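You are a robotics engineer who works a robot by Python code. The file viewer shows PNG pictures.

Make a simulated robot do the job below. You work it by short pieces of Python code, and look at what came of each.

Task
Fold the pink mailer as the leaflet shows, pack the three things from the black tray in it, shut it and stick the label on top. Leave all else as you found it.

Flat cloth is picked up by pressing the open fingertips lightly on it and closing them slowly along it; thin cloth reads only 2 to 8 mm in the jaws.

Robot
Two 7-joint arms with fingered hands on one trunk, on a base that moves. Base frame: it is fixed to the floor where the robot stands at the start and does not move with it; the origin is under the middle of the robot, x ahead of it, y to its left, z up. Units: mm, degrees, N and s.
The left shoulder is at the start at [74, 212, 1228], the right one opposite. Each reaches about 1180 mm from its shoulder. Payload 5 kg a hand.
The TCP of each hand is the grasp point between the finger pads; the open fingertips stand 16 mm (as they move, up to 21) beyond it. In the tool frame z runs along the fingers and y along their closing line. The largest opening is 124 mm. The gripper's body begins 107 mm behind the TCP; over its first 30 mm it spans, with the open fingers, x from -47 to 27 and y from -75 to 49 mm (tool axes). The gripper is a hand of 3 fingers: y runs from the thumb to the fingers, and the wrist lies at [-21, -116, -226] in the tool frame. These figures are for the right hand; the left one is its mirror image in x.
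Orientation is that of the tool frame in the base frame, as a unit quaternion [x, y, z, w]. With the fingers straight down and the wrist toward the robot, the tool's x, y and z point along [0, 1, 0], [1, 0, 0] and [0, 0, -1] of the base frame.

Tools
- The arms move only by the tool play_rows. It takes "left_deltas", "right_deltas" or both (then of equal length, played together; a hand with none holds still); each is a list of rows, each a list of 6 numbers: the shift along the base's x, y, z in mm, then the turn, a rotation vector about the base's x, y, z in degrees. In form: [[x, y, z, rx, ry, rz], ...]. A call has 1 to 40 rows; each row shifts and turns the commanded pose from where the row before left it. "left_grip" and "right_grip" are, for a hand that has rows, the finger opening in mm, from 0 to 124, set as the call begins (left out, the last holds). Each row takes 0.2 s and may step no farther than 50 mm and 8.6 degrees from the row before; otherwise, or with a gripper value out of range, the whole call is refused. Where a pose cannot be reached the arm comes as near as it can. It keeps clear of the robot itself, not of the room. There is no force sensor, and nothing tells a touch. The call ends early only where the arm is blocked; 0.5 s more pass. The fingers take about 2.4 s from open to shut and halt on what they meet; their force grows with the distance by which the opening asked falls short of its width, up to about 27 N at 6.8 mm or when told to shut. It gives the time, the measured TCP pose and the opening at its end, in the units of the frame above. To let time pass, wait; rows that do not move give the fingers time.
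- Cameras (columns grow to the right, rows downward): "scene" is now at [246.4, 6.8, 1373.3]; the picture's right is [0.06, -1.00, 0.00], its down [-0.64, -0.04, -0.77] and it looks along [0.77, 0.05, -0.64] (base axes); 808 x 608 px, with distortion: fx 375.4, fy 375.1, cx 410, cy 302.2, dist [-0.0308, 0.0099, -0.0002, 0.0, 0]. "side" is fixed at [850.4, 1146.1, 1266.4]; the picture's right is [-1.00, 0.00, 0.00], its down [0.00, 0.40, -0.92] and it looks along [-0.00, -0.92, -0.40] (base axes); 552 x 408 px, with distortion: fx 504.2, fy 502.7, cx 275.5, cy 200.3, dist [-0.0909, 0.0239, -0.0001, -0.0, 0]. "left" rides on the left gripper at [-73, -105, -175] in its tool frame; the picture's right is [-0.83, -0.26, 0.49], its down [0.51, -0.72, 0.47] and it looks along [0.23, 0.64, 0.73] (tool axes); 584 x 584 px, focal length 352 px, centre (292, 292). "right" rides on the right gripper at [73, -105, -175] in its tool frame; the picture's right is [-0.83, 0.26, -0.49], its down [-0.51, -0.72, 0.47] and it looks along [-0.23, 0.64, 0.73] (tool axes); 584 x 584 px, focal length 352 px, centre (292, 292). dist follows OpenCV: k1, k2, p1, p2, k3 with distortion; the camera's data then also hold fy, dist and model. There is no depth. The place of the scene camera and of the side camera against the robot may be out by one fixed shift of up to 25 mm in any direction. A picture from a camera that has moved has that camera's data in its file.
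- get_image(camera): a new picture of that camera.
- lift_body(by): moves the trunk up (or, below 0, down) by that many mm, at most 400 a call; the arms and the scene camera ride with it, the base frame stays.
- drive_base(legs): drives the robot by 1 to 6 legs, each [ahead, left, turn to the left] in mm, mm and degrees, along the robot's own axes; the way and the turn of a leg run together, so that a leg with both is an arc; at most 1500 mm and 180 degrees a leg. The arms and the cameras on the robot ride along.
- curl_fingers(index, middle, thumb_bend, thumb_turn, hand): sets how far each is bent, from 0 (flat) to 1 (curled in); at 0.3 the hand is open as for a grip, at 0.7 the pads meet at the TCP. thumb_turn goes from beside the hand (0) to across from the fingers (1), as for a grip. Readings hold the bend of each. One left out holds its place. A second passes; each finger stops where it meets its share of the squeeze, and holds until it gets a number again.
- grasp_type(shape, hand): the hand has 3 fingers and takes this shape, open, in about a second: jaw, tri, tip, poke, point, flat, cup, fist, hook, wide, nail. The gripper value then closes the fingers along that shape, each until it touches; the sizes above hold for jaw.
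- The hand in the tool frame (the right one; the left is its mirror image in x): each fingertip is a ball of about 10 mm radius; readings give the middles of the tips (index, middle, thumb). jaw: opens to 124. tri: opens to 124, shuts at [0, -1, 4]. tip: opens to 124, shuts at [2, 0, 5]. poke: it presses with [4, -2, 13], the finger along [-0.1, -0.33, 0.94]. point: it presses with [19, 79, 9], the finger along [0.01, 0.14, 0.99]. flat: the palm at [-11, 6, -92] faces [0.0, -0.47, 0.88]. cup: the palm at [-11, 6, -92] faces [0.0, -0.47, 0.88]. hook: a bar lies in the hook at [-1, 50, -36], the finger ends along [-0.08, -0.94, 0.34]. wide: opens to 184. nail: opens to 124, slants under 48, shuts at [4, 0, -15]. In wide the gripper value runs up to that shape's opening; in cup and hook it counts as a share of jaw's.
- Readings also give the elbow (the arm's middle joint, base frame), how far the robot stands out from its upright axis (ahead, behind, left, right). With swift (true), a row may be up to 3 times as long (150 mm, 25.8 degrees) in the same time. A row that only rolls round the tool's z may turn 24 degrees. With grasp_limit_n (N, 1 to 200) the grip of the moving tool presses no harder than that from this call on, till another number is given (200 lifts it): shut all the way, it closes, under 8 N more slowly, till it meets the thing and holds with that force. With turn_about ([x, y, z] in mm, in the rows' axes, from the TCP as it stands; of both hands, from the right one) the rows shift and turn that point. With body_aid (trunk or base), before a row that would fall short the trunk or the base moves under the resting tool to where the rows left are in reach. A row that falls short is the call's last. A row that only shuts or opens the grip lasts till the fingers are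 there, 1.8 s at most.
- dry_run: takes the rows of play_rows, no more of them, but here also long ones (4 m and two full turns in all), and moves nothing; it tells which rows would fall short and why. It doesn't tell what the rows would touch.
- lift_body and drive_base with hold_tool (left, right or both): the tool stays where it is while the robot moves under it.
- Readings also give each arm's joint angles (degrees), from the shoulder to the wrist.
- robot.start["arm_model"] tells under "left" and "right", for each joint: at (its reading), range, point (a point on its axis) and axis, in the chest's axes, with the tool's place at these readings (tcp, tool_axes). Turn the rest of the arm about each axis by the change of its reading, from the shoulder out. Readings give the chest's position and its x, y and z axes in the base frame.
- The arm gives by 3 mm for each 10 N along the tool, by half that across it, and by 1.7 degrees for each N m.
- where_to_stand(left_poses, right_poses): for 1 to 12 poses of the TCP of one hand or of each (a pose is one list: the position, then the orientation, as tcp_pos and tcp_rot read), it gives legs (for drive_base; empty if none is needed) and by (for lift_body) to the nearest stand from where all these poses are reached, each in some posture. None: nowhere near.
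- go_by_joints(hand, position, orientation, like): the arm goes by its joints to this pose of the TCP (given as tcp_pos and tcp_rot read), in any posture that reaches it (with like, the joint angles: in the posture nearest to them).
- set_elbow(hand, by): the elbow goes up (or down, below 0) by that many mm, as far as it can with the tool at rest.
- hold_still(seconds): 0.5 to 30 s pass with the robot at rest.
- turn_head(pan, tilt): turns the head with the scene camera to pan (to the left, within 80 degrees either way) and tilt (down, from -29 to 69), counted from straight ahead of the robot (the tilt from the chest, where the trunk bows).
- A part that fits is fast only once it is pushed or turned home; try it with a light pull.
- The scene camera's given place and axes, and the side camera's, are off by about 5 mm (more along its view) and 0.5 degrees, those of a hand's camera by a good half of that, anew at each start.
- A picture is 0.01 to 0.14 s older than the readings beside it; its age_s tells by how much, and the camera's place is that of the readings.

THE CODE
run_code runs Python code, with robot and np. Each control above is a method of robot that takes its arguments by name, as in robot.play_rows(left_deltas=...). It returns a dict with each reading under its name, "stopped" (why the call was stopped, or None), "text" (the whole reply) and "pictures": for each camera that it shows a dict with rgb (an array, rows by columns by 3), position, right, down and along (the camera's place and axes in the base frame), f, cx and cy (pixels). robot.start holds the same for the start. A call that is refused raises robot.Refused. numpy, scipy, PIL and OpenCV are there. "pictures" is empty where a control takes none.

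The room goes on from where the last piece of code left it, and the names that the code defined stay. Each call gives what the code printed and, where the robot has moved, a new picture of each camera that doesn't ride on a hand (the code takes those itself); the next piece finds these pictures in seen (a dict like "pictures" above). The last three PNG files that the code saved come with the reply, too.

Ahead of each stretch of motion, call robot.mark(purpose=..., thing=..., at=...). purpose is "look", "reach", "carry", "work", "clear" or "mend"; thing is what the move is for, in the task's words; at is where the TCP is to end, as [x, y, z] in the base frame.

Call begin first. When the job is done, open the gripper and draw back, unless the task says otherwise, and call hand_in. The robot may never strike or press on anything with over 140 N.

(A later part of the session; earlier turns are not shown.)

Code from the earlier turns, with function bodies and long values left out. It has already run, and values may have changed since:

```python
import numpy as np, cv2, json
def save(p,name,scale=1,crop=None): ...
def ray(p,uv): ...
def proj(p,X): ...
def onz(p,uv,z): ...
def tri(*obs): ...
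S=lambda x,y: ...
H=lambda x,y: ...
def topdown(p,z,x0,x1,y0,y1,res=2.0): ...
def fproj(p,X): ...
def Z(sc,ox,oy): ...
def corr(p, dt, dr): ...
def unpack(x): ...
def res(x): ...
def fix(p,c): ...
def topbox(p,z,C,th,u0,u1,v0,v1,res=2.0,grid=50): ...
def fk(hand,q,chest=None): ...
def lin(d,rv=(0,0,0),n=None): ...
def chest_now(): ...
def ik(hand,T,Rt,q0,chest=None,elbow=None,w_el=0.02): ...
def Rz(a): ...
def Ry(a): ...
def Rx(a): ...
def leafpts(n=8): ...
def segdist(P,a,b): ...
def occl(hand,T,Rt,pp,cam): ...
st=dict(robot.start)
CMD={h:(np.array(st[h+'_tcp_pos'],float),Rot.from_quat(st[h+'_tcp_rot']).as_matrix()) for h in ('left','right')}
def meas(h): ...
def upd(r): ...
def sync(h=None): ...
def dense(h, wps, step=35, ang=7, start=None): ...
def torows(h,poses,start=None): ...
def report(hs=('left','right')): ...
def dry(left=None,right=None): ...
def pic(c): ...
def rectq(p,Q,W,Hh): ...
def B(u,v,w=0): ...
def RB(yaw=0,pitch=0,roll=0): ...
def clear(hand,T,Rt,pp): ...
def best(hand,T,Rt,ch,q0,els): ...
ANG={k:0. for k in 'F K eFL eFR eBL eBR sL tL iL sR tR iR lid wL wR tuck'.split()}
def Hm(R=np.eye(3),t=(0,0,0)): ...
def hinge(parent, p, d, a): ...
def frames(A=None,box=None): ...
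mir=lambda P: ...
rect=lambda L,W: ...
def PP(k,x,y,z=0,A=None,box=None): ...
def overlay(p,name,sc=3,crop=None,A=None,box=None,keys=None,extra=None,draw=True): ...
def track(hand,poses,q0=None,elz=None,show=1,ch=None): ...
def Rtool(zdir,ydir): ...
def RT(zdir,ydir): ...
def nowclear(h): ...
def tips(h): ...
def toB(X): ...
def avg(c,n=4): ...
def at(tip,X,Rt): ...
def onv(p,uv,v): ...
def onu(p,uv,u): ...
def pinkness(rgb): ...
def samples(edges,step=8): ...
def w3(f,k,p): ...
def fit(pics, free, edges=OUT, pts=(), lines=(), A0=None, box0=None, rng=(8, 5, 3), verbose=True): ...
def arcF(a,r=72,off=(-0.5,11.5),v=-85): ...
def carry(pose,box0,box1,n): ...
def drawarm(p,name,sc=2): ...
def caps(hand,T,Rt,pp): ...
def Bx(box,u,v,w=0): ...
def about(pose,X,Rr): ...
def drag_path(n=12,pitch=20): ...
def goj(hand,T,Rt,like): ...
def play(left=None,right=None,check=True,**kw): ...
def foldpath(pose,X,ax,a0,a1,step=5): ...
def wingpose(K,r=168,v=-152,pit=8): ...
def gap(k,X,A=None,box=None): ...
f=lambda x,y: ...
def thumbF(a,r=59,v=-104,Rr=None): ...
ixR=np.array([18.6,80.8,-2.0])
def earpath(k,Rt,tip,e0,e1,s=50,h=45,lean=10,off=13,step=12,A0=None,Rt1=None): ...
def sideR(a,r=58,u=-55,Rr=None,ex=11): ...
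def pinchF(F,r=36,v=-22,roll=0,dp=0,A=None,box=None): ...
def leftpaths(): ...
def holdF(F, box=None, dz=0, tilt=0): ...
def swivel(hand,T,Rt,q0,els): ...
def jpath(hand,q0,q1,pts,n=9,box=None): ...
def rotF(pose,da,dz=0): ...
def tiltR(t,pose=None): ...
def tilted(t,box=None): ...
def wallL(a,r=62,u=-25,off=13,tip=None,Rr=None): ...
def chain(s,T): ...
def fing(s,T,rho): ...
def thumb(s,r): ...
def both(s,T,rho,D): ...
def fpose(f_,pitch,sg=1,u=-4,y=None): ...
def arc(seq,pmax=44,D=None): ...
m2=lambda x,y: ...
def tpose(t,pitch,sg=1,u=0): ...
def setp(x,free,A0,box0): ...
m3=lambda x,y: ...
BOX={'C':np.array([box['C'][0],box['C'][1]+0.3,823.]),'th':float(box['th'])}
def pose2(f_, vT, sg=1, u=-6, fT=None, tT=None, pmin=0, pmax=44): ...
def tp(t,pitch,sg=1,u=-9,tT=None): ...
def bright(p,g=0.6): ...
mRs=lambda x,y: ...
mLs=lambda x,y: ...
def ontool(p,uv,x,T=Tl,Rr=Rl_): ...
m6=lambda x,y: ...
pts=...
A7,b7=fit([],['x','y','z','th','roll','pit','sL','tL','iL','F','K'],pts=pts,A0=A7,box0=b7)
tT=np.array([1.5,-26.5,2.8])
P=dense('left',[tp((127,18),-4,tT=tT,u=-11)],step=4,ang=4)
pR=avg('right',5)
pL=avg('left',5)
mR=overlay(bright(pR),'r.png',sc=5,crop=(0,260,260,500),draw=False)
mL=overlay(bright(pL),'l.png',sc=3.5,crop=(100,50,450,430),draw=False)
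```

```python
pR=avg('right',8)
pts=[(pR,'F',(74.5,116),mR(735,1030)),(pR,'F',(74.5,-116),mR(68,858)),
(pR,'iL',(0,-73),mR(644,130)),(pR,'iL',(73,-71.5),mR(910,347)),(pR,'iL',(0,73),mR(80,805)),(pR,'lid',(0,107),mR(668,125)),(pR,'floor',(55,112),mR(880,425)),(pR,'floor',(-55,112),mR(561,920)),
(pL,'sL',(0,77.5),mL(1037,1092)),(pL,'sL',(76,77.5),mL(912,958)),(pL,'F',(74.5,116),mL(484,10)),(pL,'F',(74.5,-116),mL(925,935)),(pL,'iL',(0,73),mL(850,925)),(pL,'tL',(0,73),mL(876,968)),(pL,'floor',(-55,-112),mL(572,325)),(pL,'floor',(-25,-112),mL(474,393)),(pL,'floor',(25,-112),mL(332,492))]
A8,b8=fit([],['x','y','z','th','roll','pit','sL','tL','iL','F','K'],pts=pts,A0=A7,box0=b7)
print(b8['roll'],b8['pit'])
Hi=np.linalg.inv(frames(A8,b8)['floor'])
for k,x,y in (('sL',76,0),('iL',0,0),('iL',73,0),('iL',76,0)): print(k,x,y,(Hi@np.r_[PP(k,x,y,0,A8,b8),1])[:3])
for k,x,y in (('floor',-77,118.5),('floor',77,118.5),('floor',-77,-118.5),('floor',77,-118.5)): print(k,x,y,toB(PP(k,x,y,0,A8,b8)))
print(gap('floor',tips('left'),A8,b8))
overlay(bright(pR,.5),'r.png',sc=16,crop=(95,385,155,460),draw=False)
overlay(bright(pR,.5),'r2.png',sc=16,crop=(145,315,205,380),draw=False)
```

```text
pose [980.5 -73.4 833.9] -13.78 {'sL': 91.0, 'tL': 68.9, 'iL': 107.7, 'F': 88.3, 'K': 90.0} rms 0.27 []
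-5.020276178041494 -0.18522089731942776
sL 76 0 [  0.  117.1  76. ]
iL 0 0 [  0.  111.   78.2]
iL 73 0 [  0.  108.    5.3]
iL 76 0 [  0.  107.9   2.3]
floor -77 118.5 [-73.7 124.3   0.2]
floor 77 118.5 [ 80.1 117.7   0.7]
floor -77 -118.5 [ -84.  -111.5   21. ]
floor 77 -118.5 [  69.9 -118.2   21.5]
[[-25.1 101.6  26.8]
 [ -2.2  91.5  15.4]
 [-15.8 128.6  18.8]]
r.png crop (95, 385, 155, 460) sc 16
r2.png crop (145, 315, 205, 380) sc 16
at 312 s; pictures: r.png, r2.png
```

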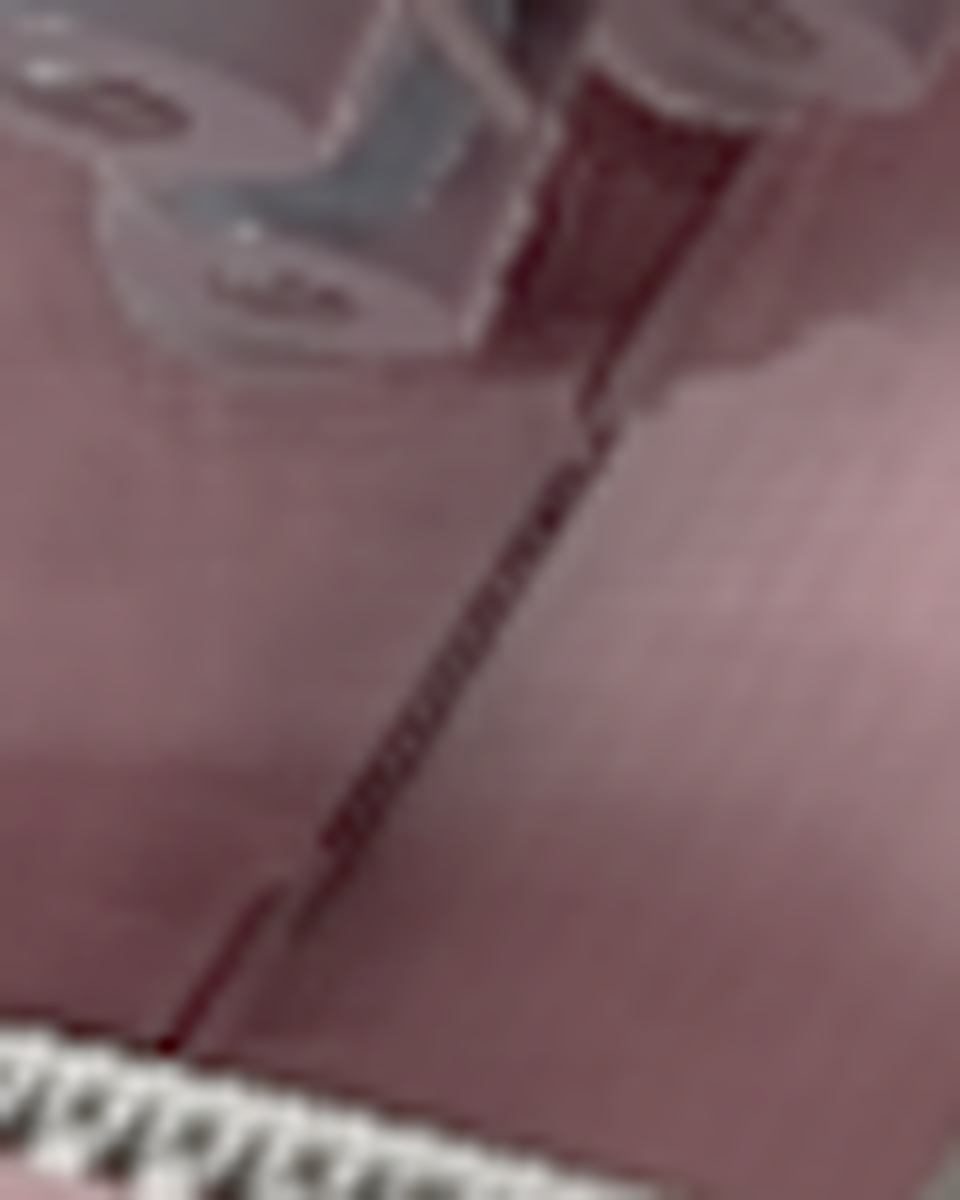

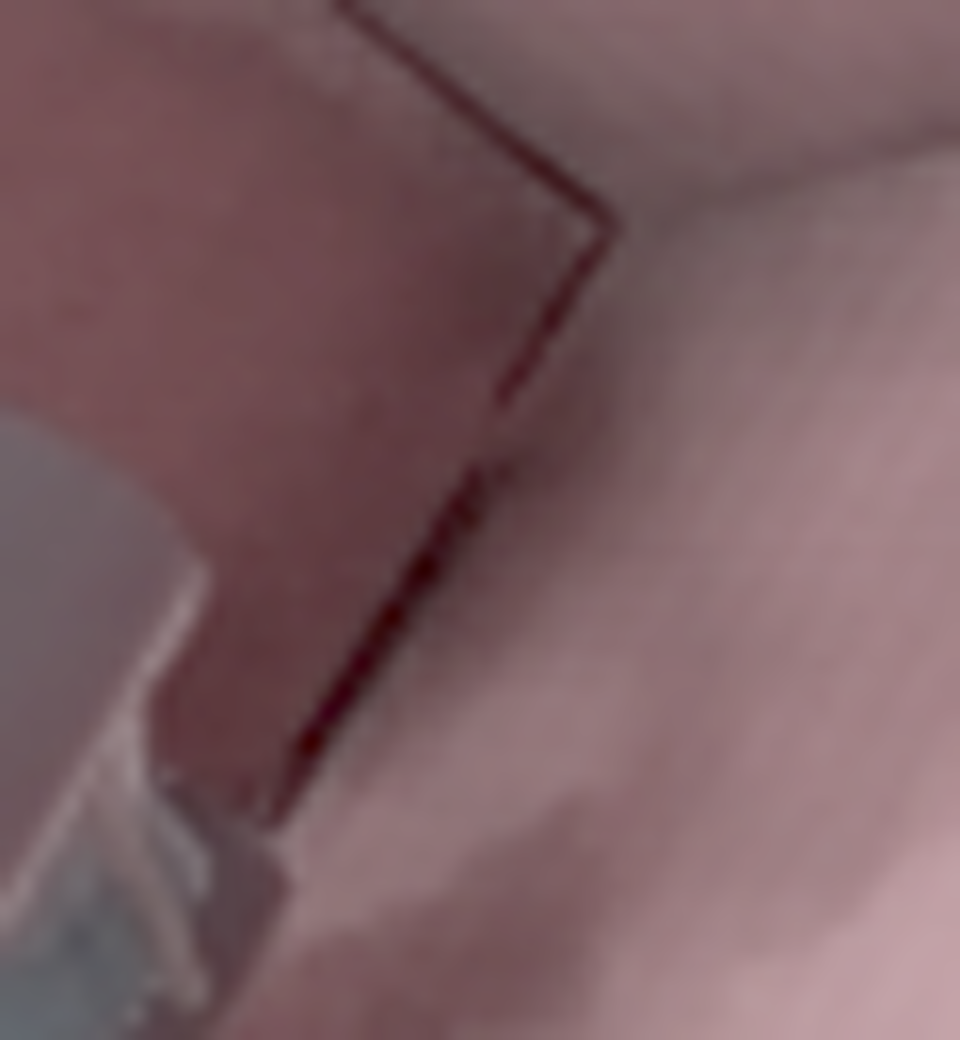

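```python
print(toB(meas('right')[0]),toB(tips('right')))
Tr,Rr0=CMD['right']
Xs=PP('tL',4.0,61,0,A8,b8); print(toB(Xs))
th8=b8['th']-BOX['th']
Rp=RB(0,8,15)
Ta=Tr-Rr0[:,2]*70+np.array([-8,0,0])
Pa=dense('right',[(Tr-Rr0[:,2]*20,Rr0,10),(Ta,Rr0,25)])
pre=at(ixR,Xs+[0,0,10+22],Rp)
Pb=dense('right',[(B(-110,-130,135),RB(0,4,45)),(B(-150,20,140),RB(0,8,22)),pre],step=40,ang=7,start=Pa[-1])
o=track('right',Pa+Pb,show=2)
dry(right=Pa+Pb)
```

```text
[ -3.3 -98.4  29. ] [[  84.1  -96.9   39.3]
 [  81.8 -105.6   16.3]
 [ -91.6 -109.    31.6]]
[-57.9 125.3  77.8]
0 [ 958. -180.  857.] [ 23.  49. -40.  91. 116. -15.   3.] 0.0 [ 422. -538. 1065.] {}
2 [ 956. -192.  862.] [ 23.  50. -38.  91. 116. -16.   3.] 0.0 [ 416. -543. 1068.] {}
4 [ 946. -222.  877.] [ 19.  52. -34.  93. 118. -18.   1.] 0.0 [ 398. -556. 1077.] {}
6 [ 918. -223.  902.] [ 18.  58. -35. 102.  96. -14.  25.] 0.0 [ 382. -588. 1115.] {}
8 [ 872. -196.  939.] [  6.  55. -20. 117.  50. -28.  61.] 0.0 [ 333. -576. 1090.] {}
10 [ 846. -144.  959.] [  9.  51. -23. 127.  28. -46.  73.] 0.0 [ 347. -554. 1063.] {}
12 [841. -67. 962.] [ 21.  43. -37. 131.  12. -67.  76.] 0.0 [ 418. -499. 1025.] {}
14 [849.   0. 947.] [ 30.  34. -49. 128.   3. -80.  77.] 0.0 [ 482. -434. 1001.] {'disp': (104, 'thumb')}
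16 [869.  56. 915.] [ 35.  26. -56. 120.  -1. -84.  77.] 0.0 [ 523. -377.  991.] {'disp': (108, 'thumb')}
every row is in reach
right fingertips at the last pose, as now bent (base frame): [[953.0, 46.0, 935.0], [947.0, 24.0, 926.0], [780.0, 71.0, 910.0]]
at 312 s; pictures: scene, side
```

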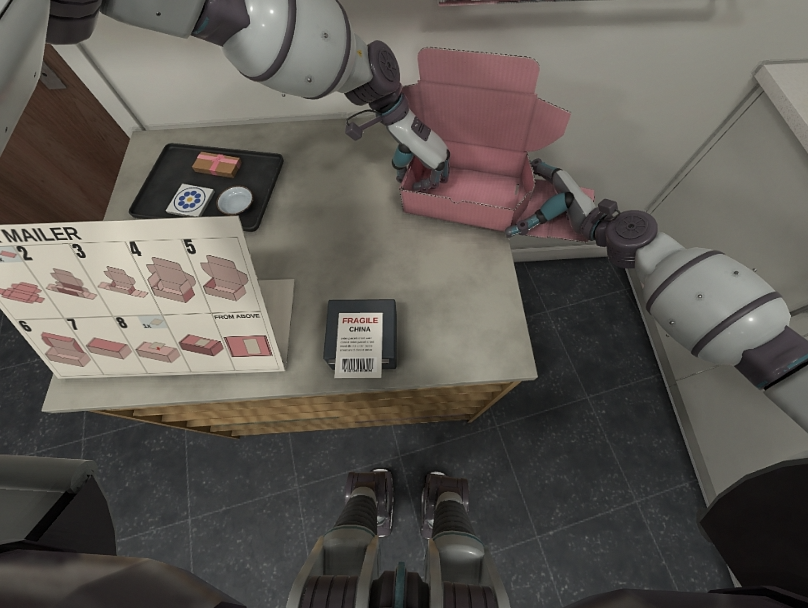

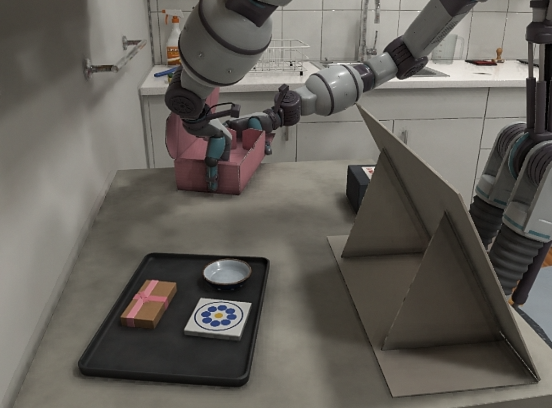

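```python
Ta=Tr-Rr0[:,2]*80+np.array([-10,0,0])
Pa=dense('right',[(Tr-Rr0[:,2]*16,Rr0,8),(Ta,Rr0,25)])
robot.mark(purpose='clear',thing='front and back walls of the mailer',at=[float(x) for x in Ta])
r=play(right=Pa,rg=172)
robot.mark(purpose='reach',thing='top of the left side wall',at=[float(x) for x in pre[0]])
r=upd(robot.grasp_type(shape='point',hand='right')); print(st['right_fingertips'])
Pb=dense('right',[(B(-70,-170,115),RB(0,2,54)),(B(-125,-95,145),RB(0,4,40)),(B(-150,40,135),RB(0,8,22)),pre],step=40,ang=6)
r=play(right=Pb); print(toB(tips('right')),toB(tips('left')),st['left_bend'],nowclear('right'))
pR=avg('right',5); pL=avg('left',5)
mR=overlay(bright(pR),'r.png',sc=2,crop=(0,0,584,584),A=A8,box=b8,keys=['tL','F'],extra=[Xs])
mL=overlay(bright(pL),'l.png',sc=3.5,crop=(100,50,450,430),A=A8,box=b8,keys=['tL','F'],extra=[Xs])
```

```text
right tcp [ 937.9 -244.9  888.3] err [0.1 0.5 0.5] [ 0.1 -0.1  0.1] grip 171.7 elbow [390.2, -573.3, 1094.3] q [17.6, 54.6, -31.7, 94.3, 122.4, -19.2, -1.1]
[[19.6, 83.1, -1.6], [-14.5, -10.3, -62.8], [24.5, 39.7, -31.9]]
right tcp [869.8  53.4 914.6] err [ 1.3 -2.5 -0.3] [-0.1 -0.1 -0. ] grip 119.1 elbow [488.3, -348.7, 960.0] q [28.8, 22.2, -49.3, 119.7, -4.4, -83.7, 69.9]
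[[ -59.9  124.   107.6]
 [-153.4   74.8  151.9]
 [-103.9  119.2  133.4]] [[-23.  104.6  27.8]
 [ -0.6  92.6  17.5]
 [-12.7 128.5  17.7]] [0.76, 0.72, 0.6, 1.0] {'disp': (109, 'thumb')}
r.png crop (0, 0, 584, 584) sc 2
l.png crop (100, 50, 450, 430) sc 3.5
at 320 s; pictures: scene, side, r.png, l.png
```

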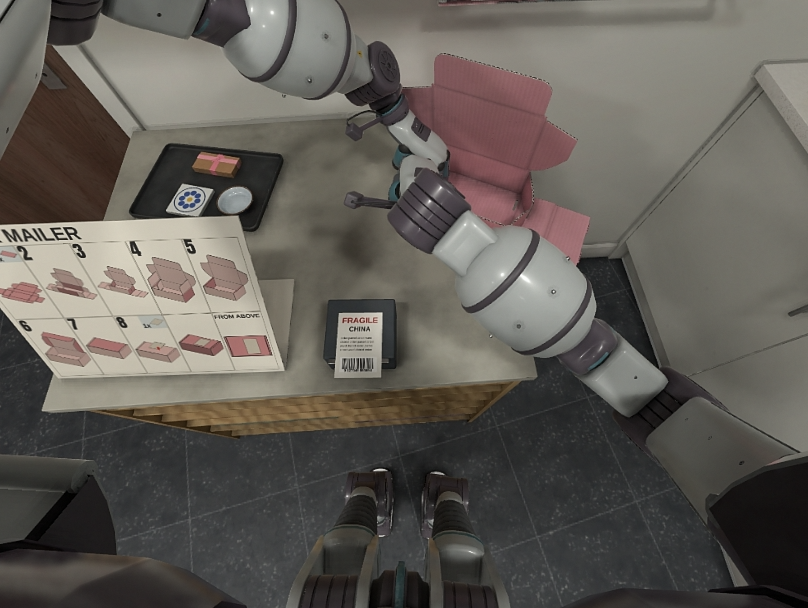

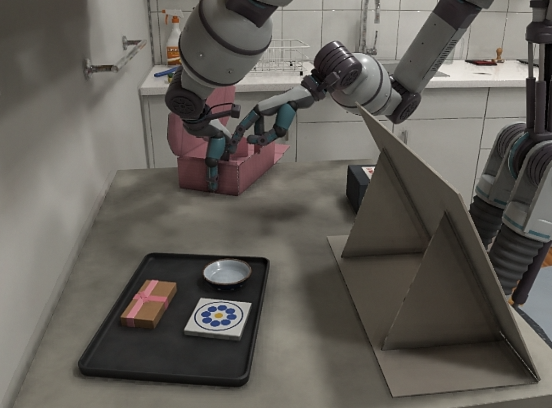

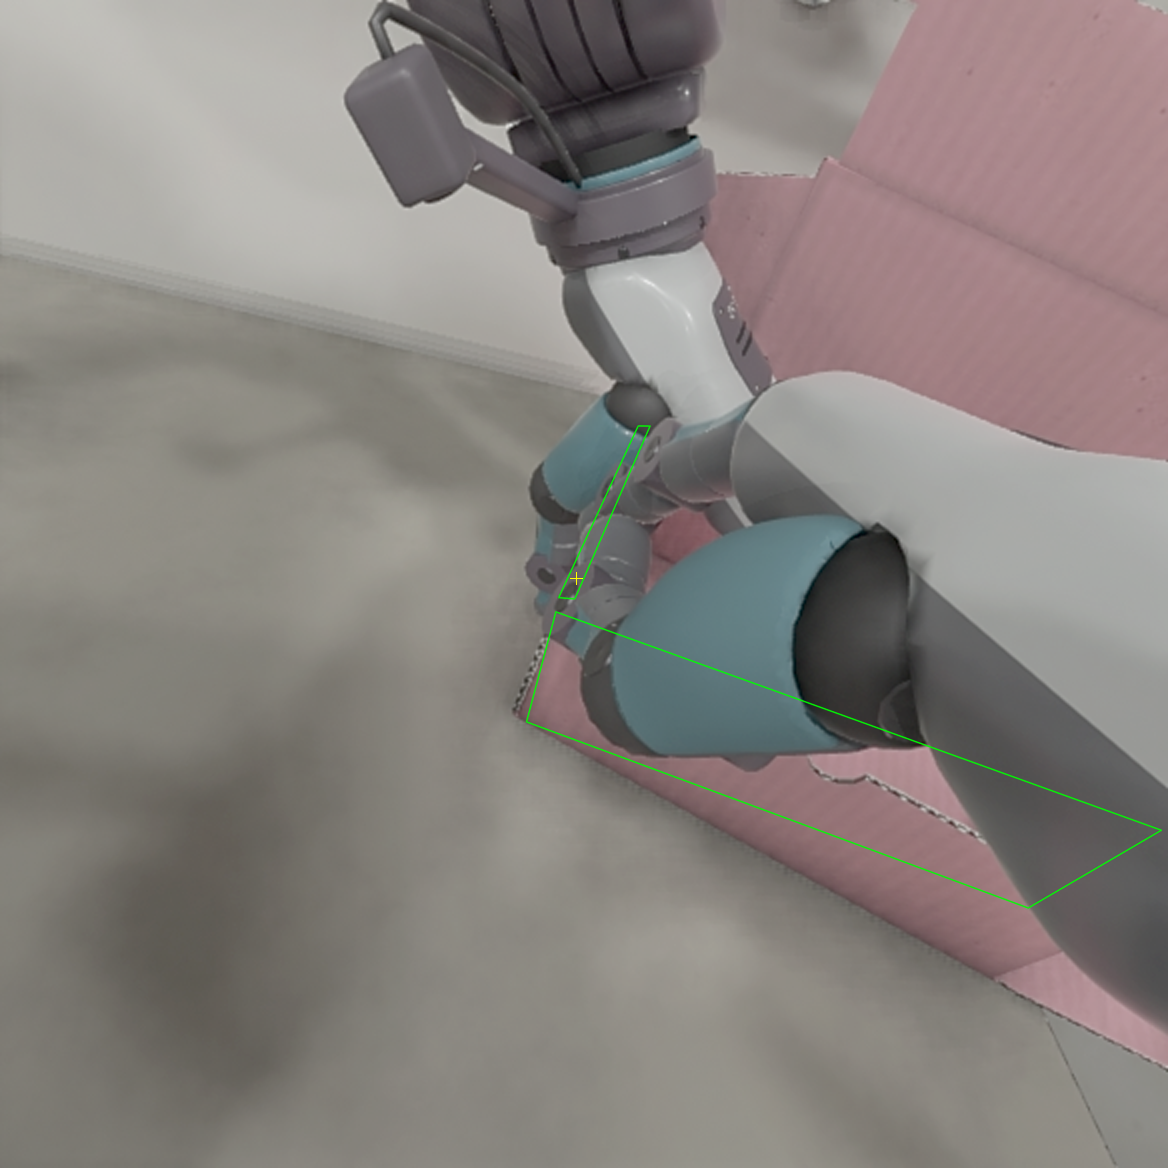

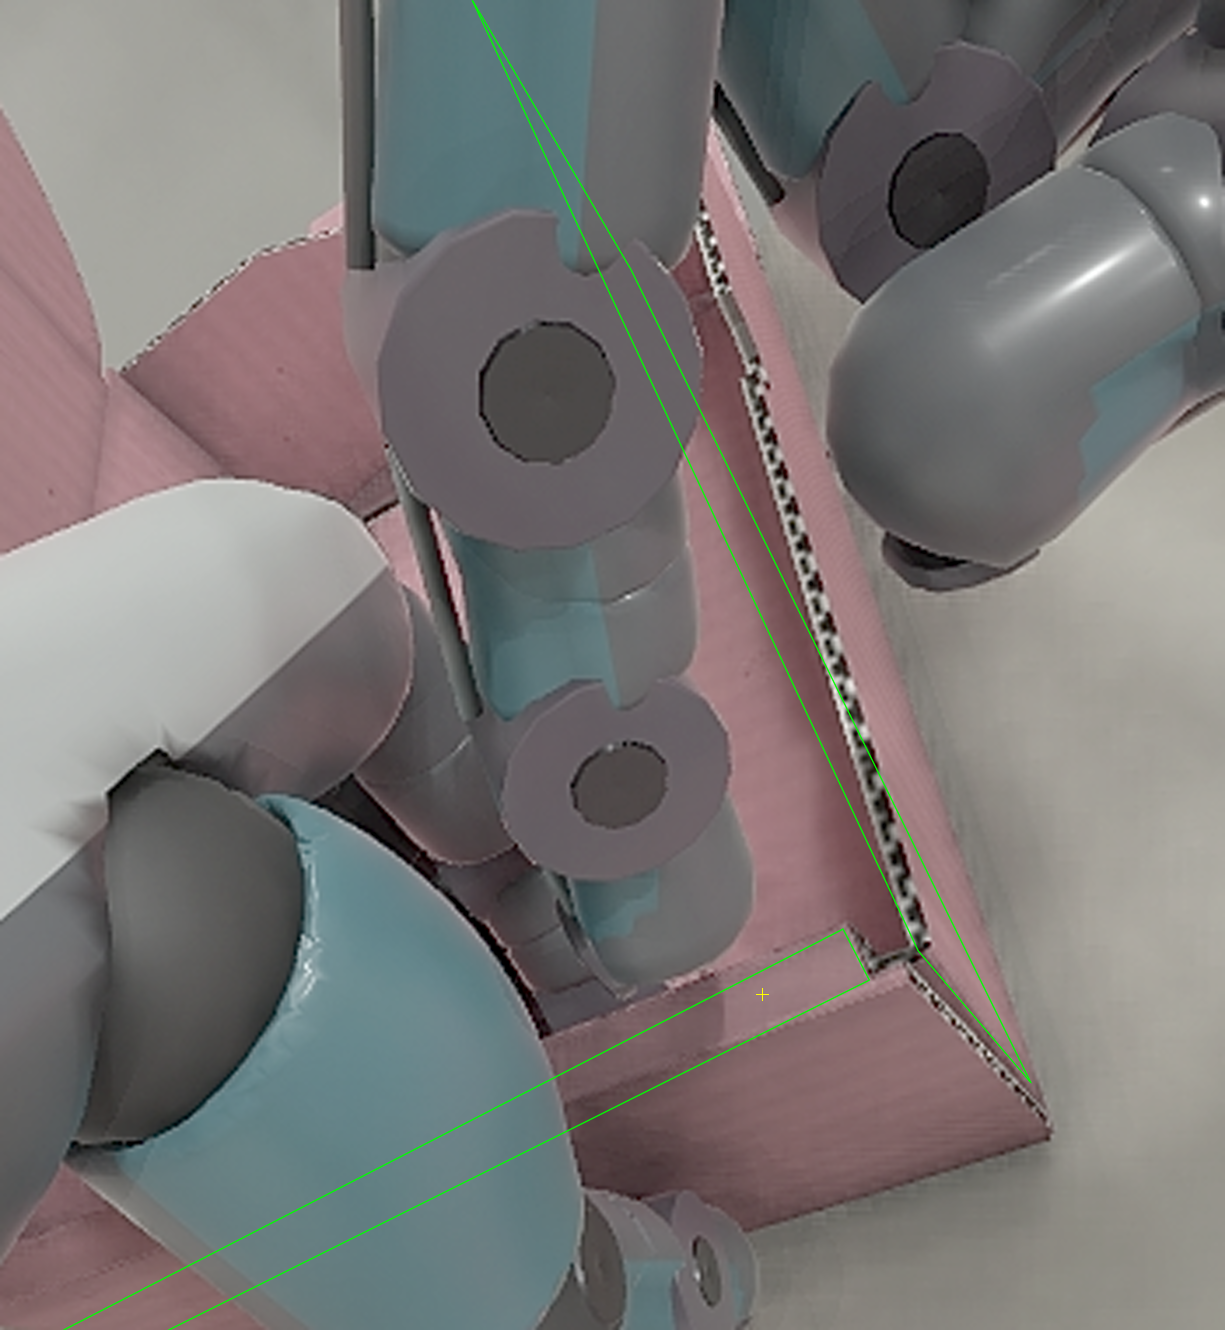

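```python
pS=avg('scene',4)
pts=[(pL,'sL',(0,77.5),mL(1050,1132)),(pL,'sL',(76,77.5),mL(905,965)),(pL,'F',(74.5,-116),mL(921,945)),(pL,'iL',(0,73),mL(846,924)),(pL,'tL',(0,73),mL(868,977)),(pL,'lid',(0,-107),mL(106,375)),
(pR,'floor',(-77,-118.5),mR(995,975)),(pR,'sL',(0,77.5),mR(519,716)),(pR,'lid',(149,107),mR(828,158))]
A9,b9=fit([],['x','y','z','th','roll','pit','sL','tL','F','K','lid'],pts=pts,A0=A8,box0=b8)
print(b9['roll'],b9['pit'])
Xs=PP('tL',4.5,59,0,A9,b9); print(toB(Xs),toB(tips('right')[0]))
print(gap('floor',tips('left'),A9,b9),gap('floor',tips('right'),A9,b9))
overlay(bright(pS,.8),'s.png',sc=5,crop=(350,30,620,280),A=A9,box=b9)
overlay(bright(pL),'l.png',sc=3.5,crop=(100,50,450,430),A=A9,box=b9,keys=['tL','F','sL'],extra=[Xs,tips('right')[0]])
```

```text
pose [970.8 -76.7 822.2] -20.05 {'sL': 90.1, 'tL': 58.2, 'F': 87.8, 'K': 95.1, 'lid': 3.0} rms 0.11 []
0.058516304003872754 -3.1975536856369198
[-55.8 120.7  74.3] [-59.9 124.  107.6]
[[-26.8 103.6  30.1]
 [ -3.4  95.1  18.4]
 [-20.8 128.7  19.5]] [[ -61.6  117.2  111.9]
 [-144.    54.4  160.9]
 [-102.9  105.8  140. ]]
s.png crop (350, 30, 620, 280) sc 5
l.png crop (100, 50, 450, 430) sc 3.5
at 320 s; pictures: s.png, l.png
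```

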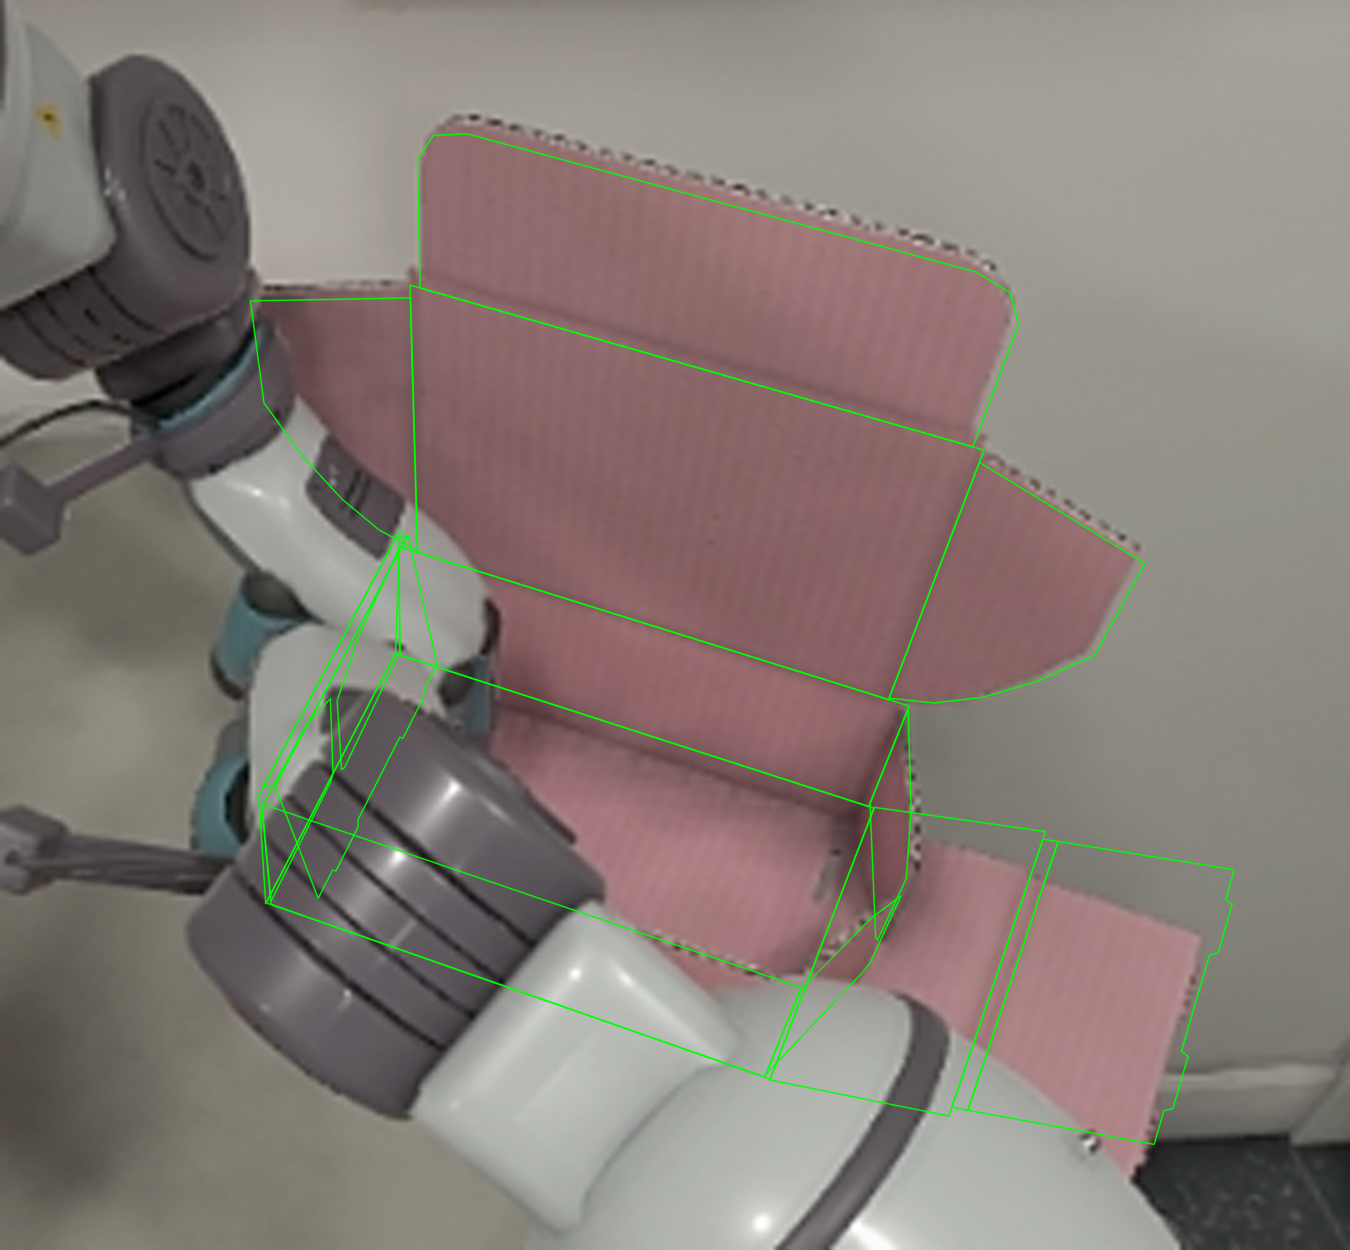

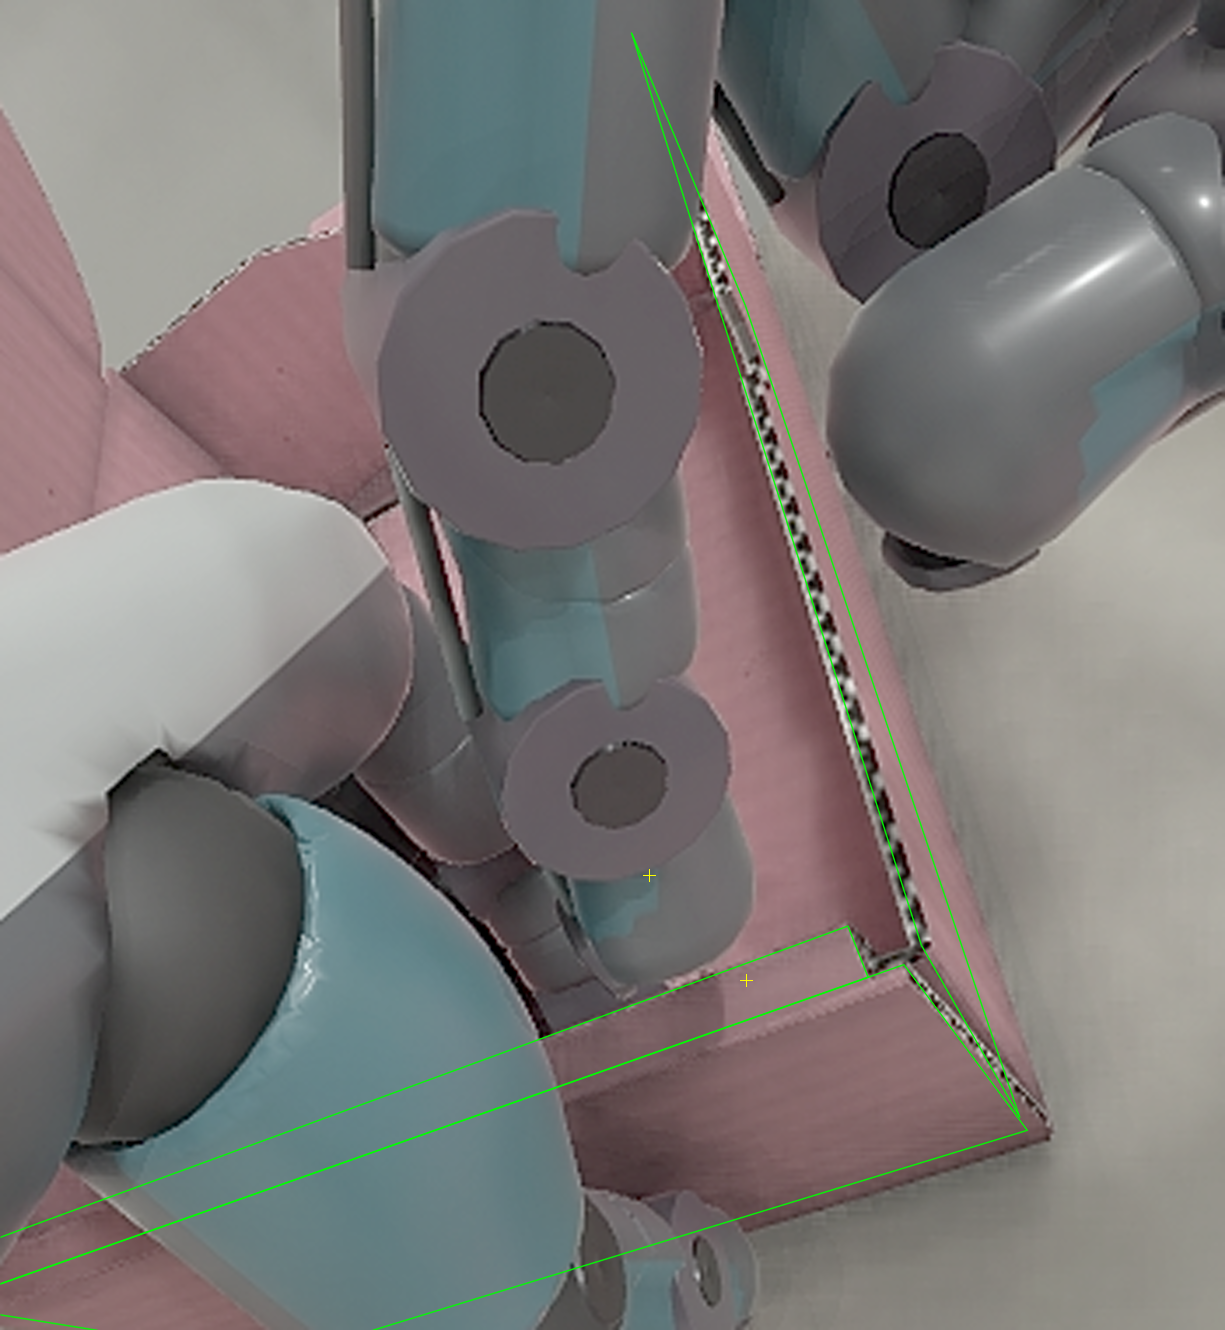

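```python
mS=lambda x,y:(350+(x+.5)/5-.5,30+(y+.5)/5-.5)
pts2=pts+[(pS,'lid',(149,107),mS(411,270)),(pS,'lid',(149,-107),mS(985,436)),(pS,'K',(74.5,-116),mS(907,704)),(pS,'floor',(25,-112),mS(818,898))]
bb=dict(C=np.array([b9['C'][0],b9['C'][1],823.]),th=b9['th'])
A9,b9=fit([],['x','y','th','sL','tL','F','K','lid'],pts=pts2,A0=A8,box0=bb)
Xs=PP('tL',5.0,59,0,A9,b9); print(toB(Xs),toB(tips('right')[0]))
print(gap('floor',tips('left'),A9,b9),gap('floor',tips('right'),A9,b9))
overlay(bright(pL),'l.png',sc=3.5,crop=(100,50,450,430),A=A9,box=b9,keys=['tL','F','sL'],extra=[Xs,tips('right')[0]])
```

```text
pose [965.6 -72.8 823. ] -20.51 {'sL': 90.2, 'tL': 62.2, 'F': 88.0, 'K': 90.7, 'lid': 8.2} rms 0.19 []
[-56.6 122.5  78.3] [-59.9 124.  107.6]
[[-23.  101.5  27.8]
 [  1.1  93.2  17.5]
 [-16.6 126.7  17.7]] [[ -62.5  114.7  107.6]
 [-146.9   51.2  151.9]
 [-105.1  103.   133.4]]
l.png crop (100, 50, 450, 430) sc 3.5
at 320 s; pictures: l.png
```

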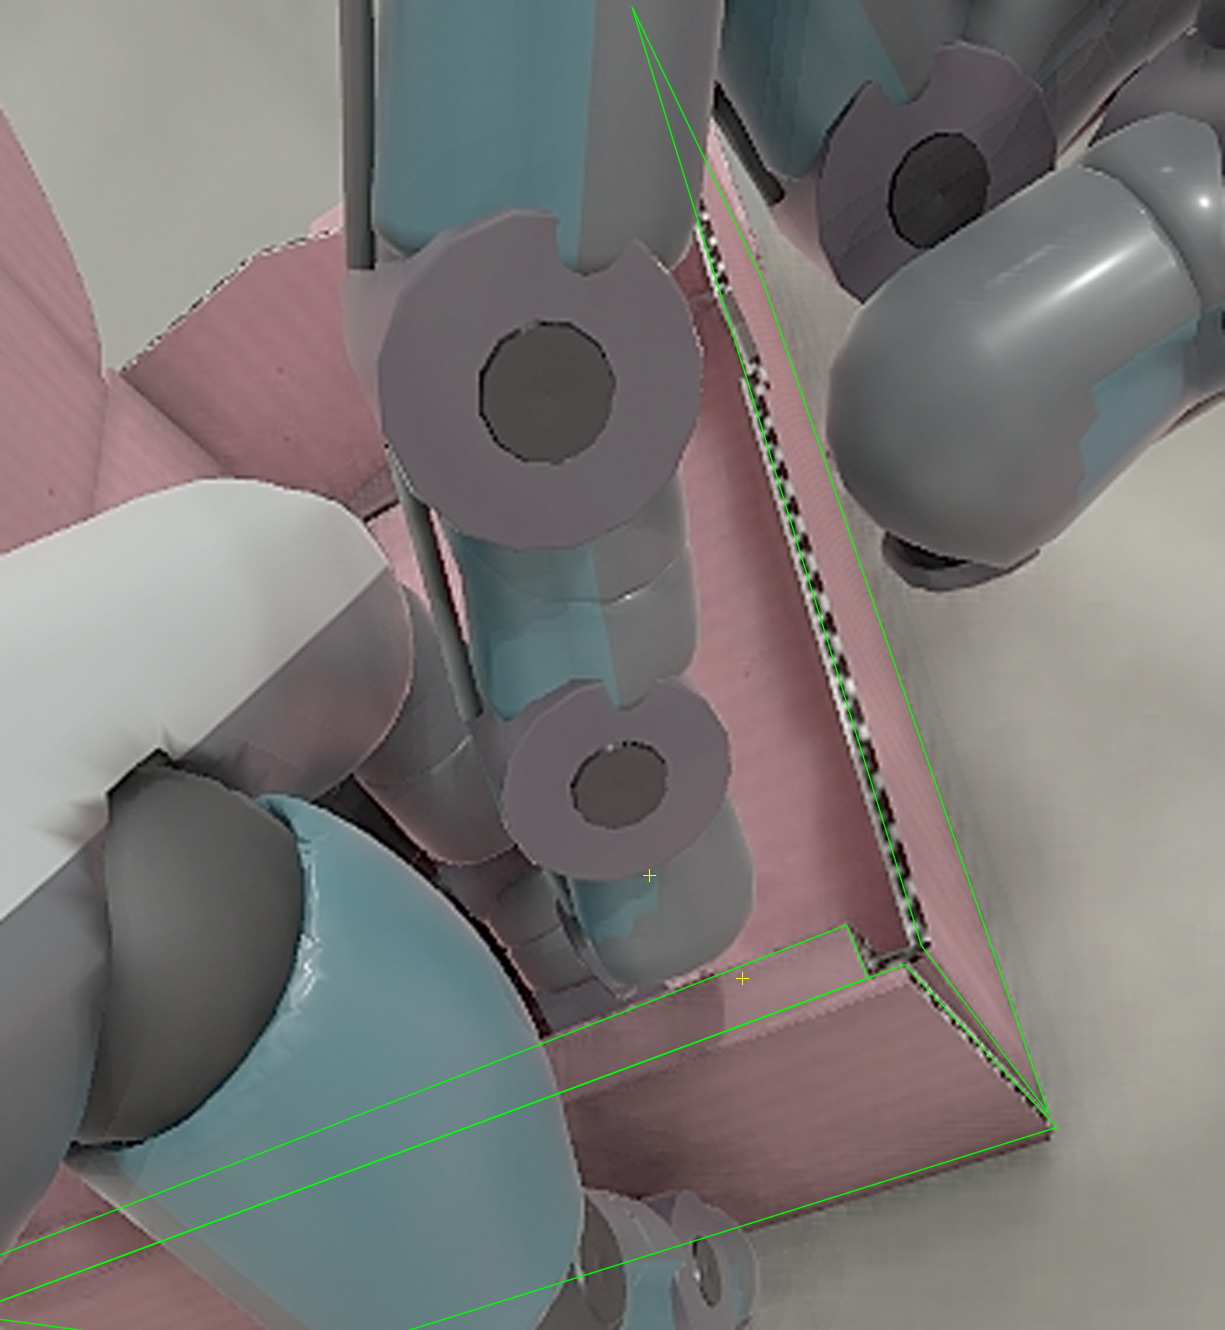

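```python
BOX.update(C=b9['C'].copy(),th=b9['th'])
for k in ('sL','tL','iL','F','K','lid'): ANG[k]=A9[k]
Tc,Rc=CMD['right']; tp0=toB(tips('right')[0])
def shiftB(h,d): return (CMD[h][0]+Rz(BOX['th'])@np.array(d,float),CMD[h][1])
a=shiftB('right',np.array([-60,112,92])-tp0); b_=shiftB('right',np.array([-60,112,80])-tp0)
robot.mark(purpose='work',thing='left inner wall, tabs into the slots',at=[float(x) for x in b_[0]])
r=play(right=dense('right',[(a[0],a[1],8),(b_[0],b_[1],3)]))
print(toB(tips('right')[0]),st['right_fingertips'][0],toB(tips('left')),st['left_bend']); report(['left'])
pR=avg('right',5); pL=avg('left',5)
mL=overlay(bright(pL),'l.png',sc=6,crop=(230,230,430,430),keys=['tL','F','sL'],extra=[tips('right')[0]])
```

```text
right tcp [869.9  53.  891. ] err [-0.   0.5  3.7] [ 0.1 -1.  -0. ] grip 0.0 elbow [476.4, -352.9, 956.4] q [27.3, 23.0, -50.2, 117.9, -6.3, -80.0, 71.3]
[-61.2 114.8  85.6] [19.4, 78.3, -0.3] [[-23.1 101.8  27.7]
 [  1.   93.5  17.5]
 [-16.7 126.9  17.5]] [0.76, 0.72, 0.6, 1.0]
left tcp [985.9  25.  841.2] err [-3.2  0.9 -0.7] [ 0.1 -0.2  0. ] grip 12.4 elbow [769.1, 344.2, 1358.0] q [99.1, 16.1, -135.7, 71.2, -24.0, 37.3, 90.5]
l.png crop (230, 230, 430, 430) sc 6
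at 322 s; pictures: scene, side, l.png
```

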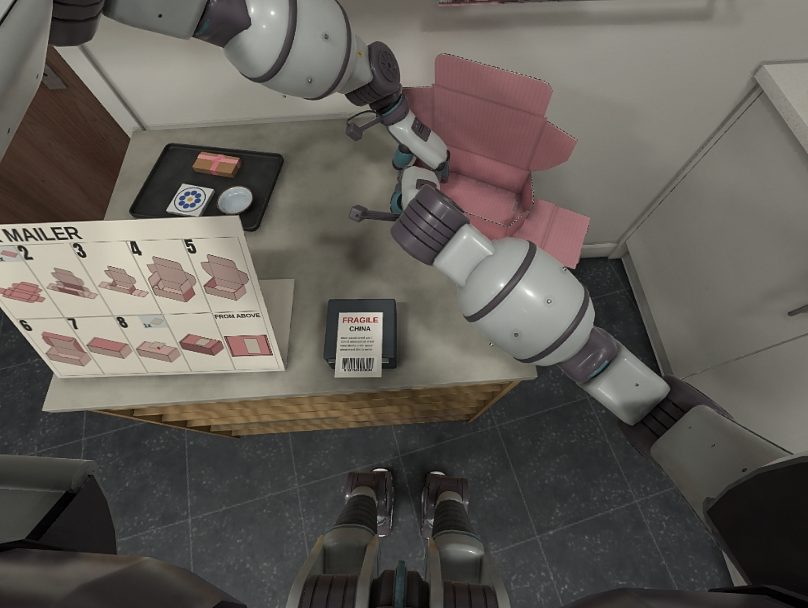

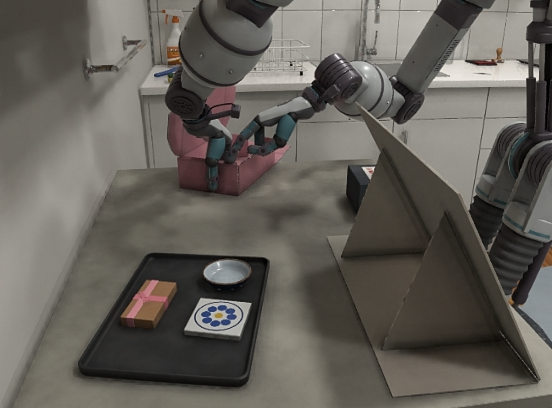

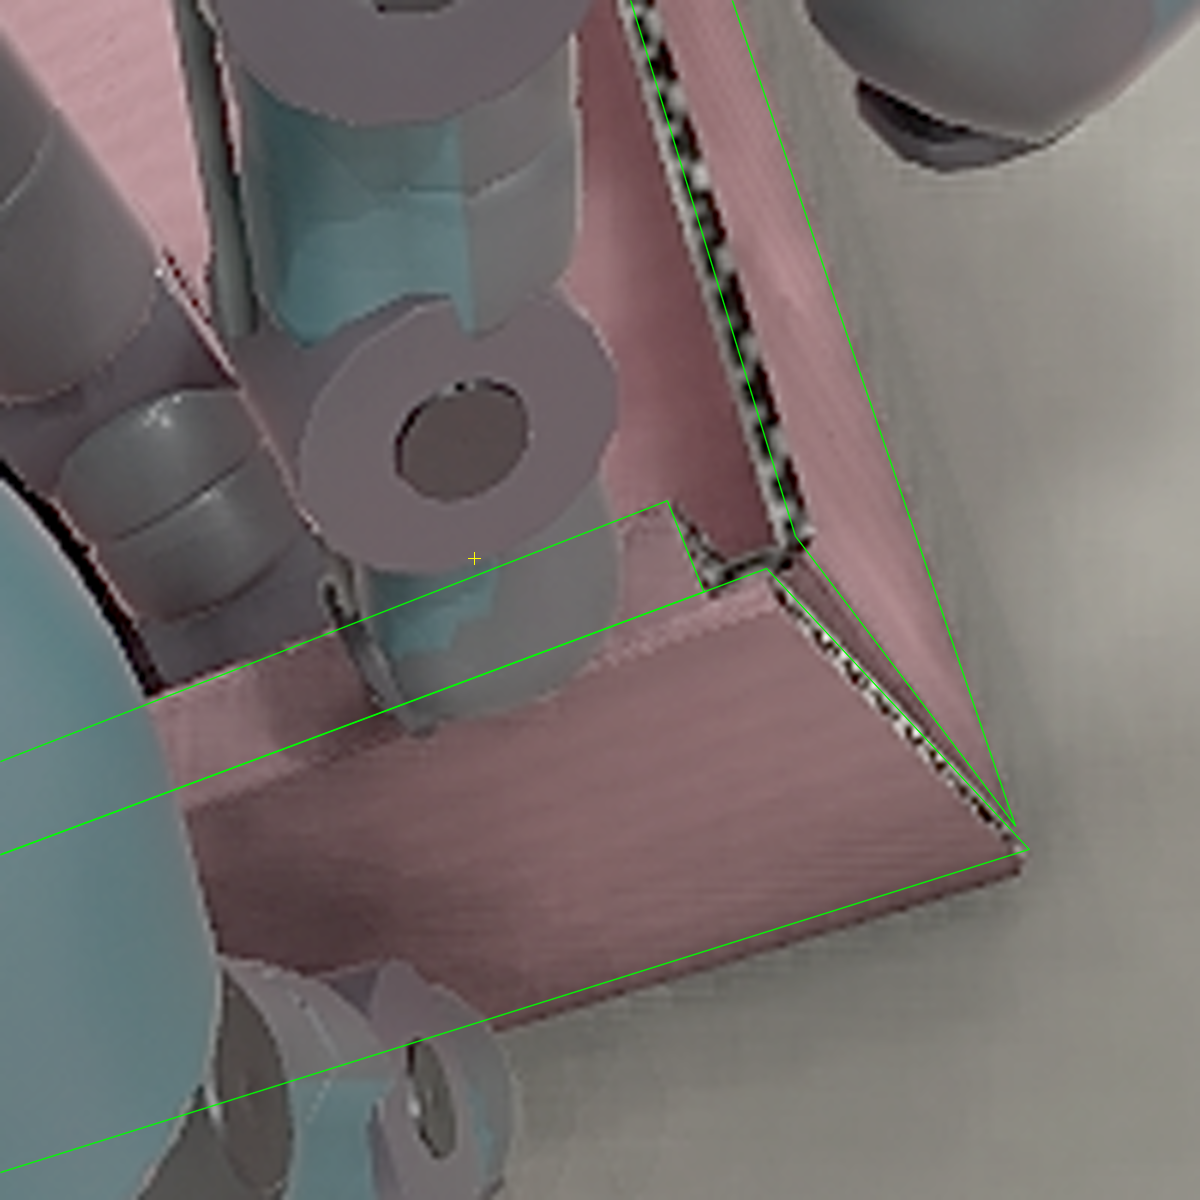

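```python
b_=shiftB('right',[1,-3,-7])
r=play(right=dense('right',[(b_[0],b_[1],2)]))
print(toB(tips('right')[0]),st['right_fingertips'][0],toB(tips('left')),st['left_bend']); report(['left'])
pL1=pL; pL=avg('left',5)
mL=overlay(bright(pL),'l.png',sc=6,crop=(230,230,430,430),keys=['tL','F','sL'],extra=[tips('right')[0]])
```

```text
right tcp [869.3  50.1 888.2] err [-0.5  0.8  7.9] [ 0.1 -2.1  0.4] grip 0.0 elbow [473.1, -357.2, 958.3] q [26.7, 23.6, -50.3, 117.9, -7.3, -78.2, 71.5]
[-60.7 113.1  85.4] [20.4, 79.2, -1.1] [[-23.3 101.8  27.6]
 [  0.7  93.5  17.3]
 [-17.  127.   17.5]] [0.76, 0.72, 0.6, 1.0]
left tcp [985.7  25.1 841.1] err [-3.4  1.  -0.8] [ 0.3 -0.1  0. ] grip 12.5 elbow [769.1, 344.2, 1358.0] q [99.0, 16.1, -135.7, 71.1, -24.0, 37.4, 90.5]
l.png crop (230, 230, 430, 430) sc 6
at 323 s; pictures: scene, side, l.png
```

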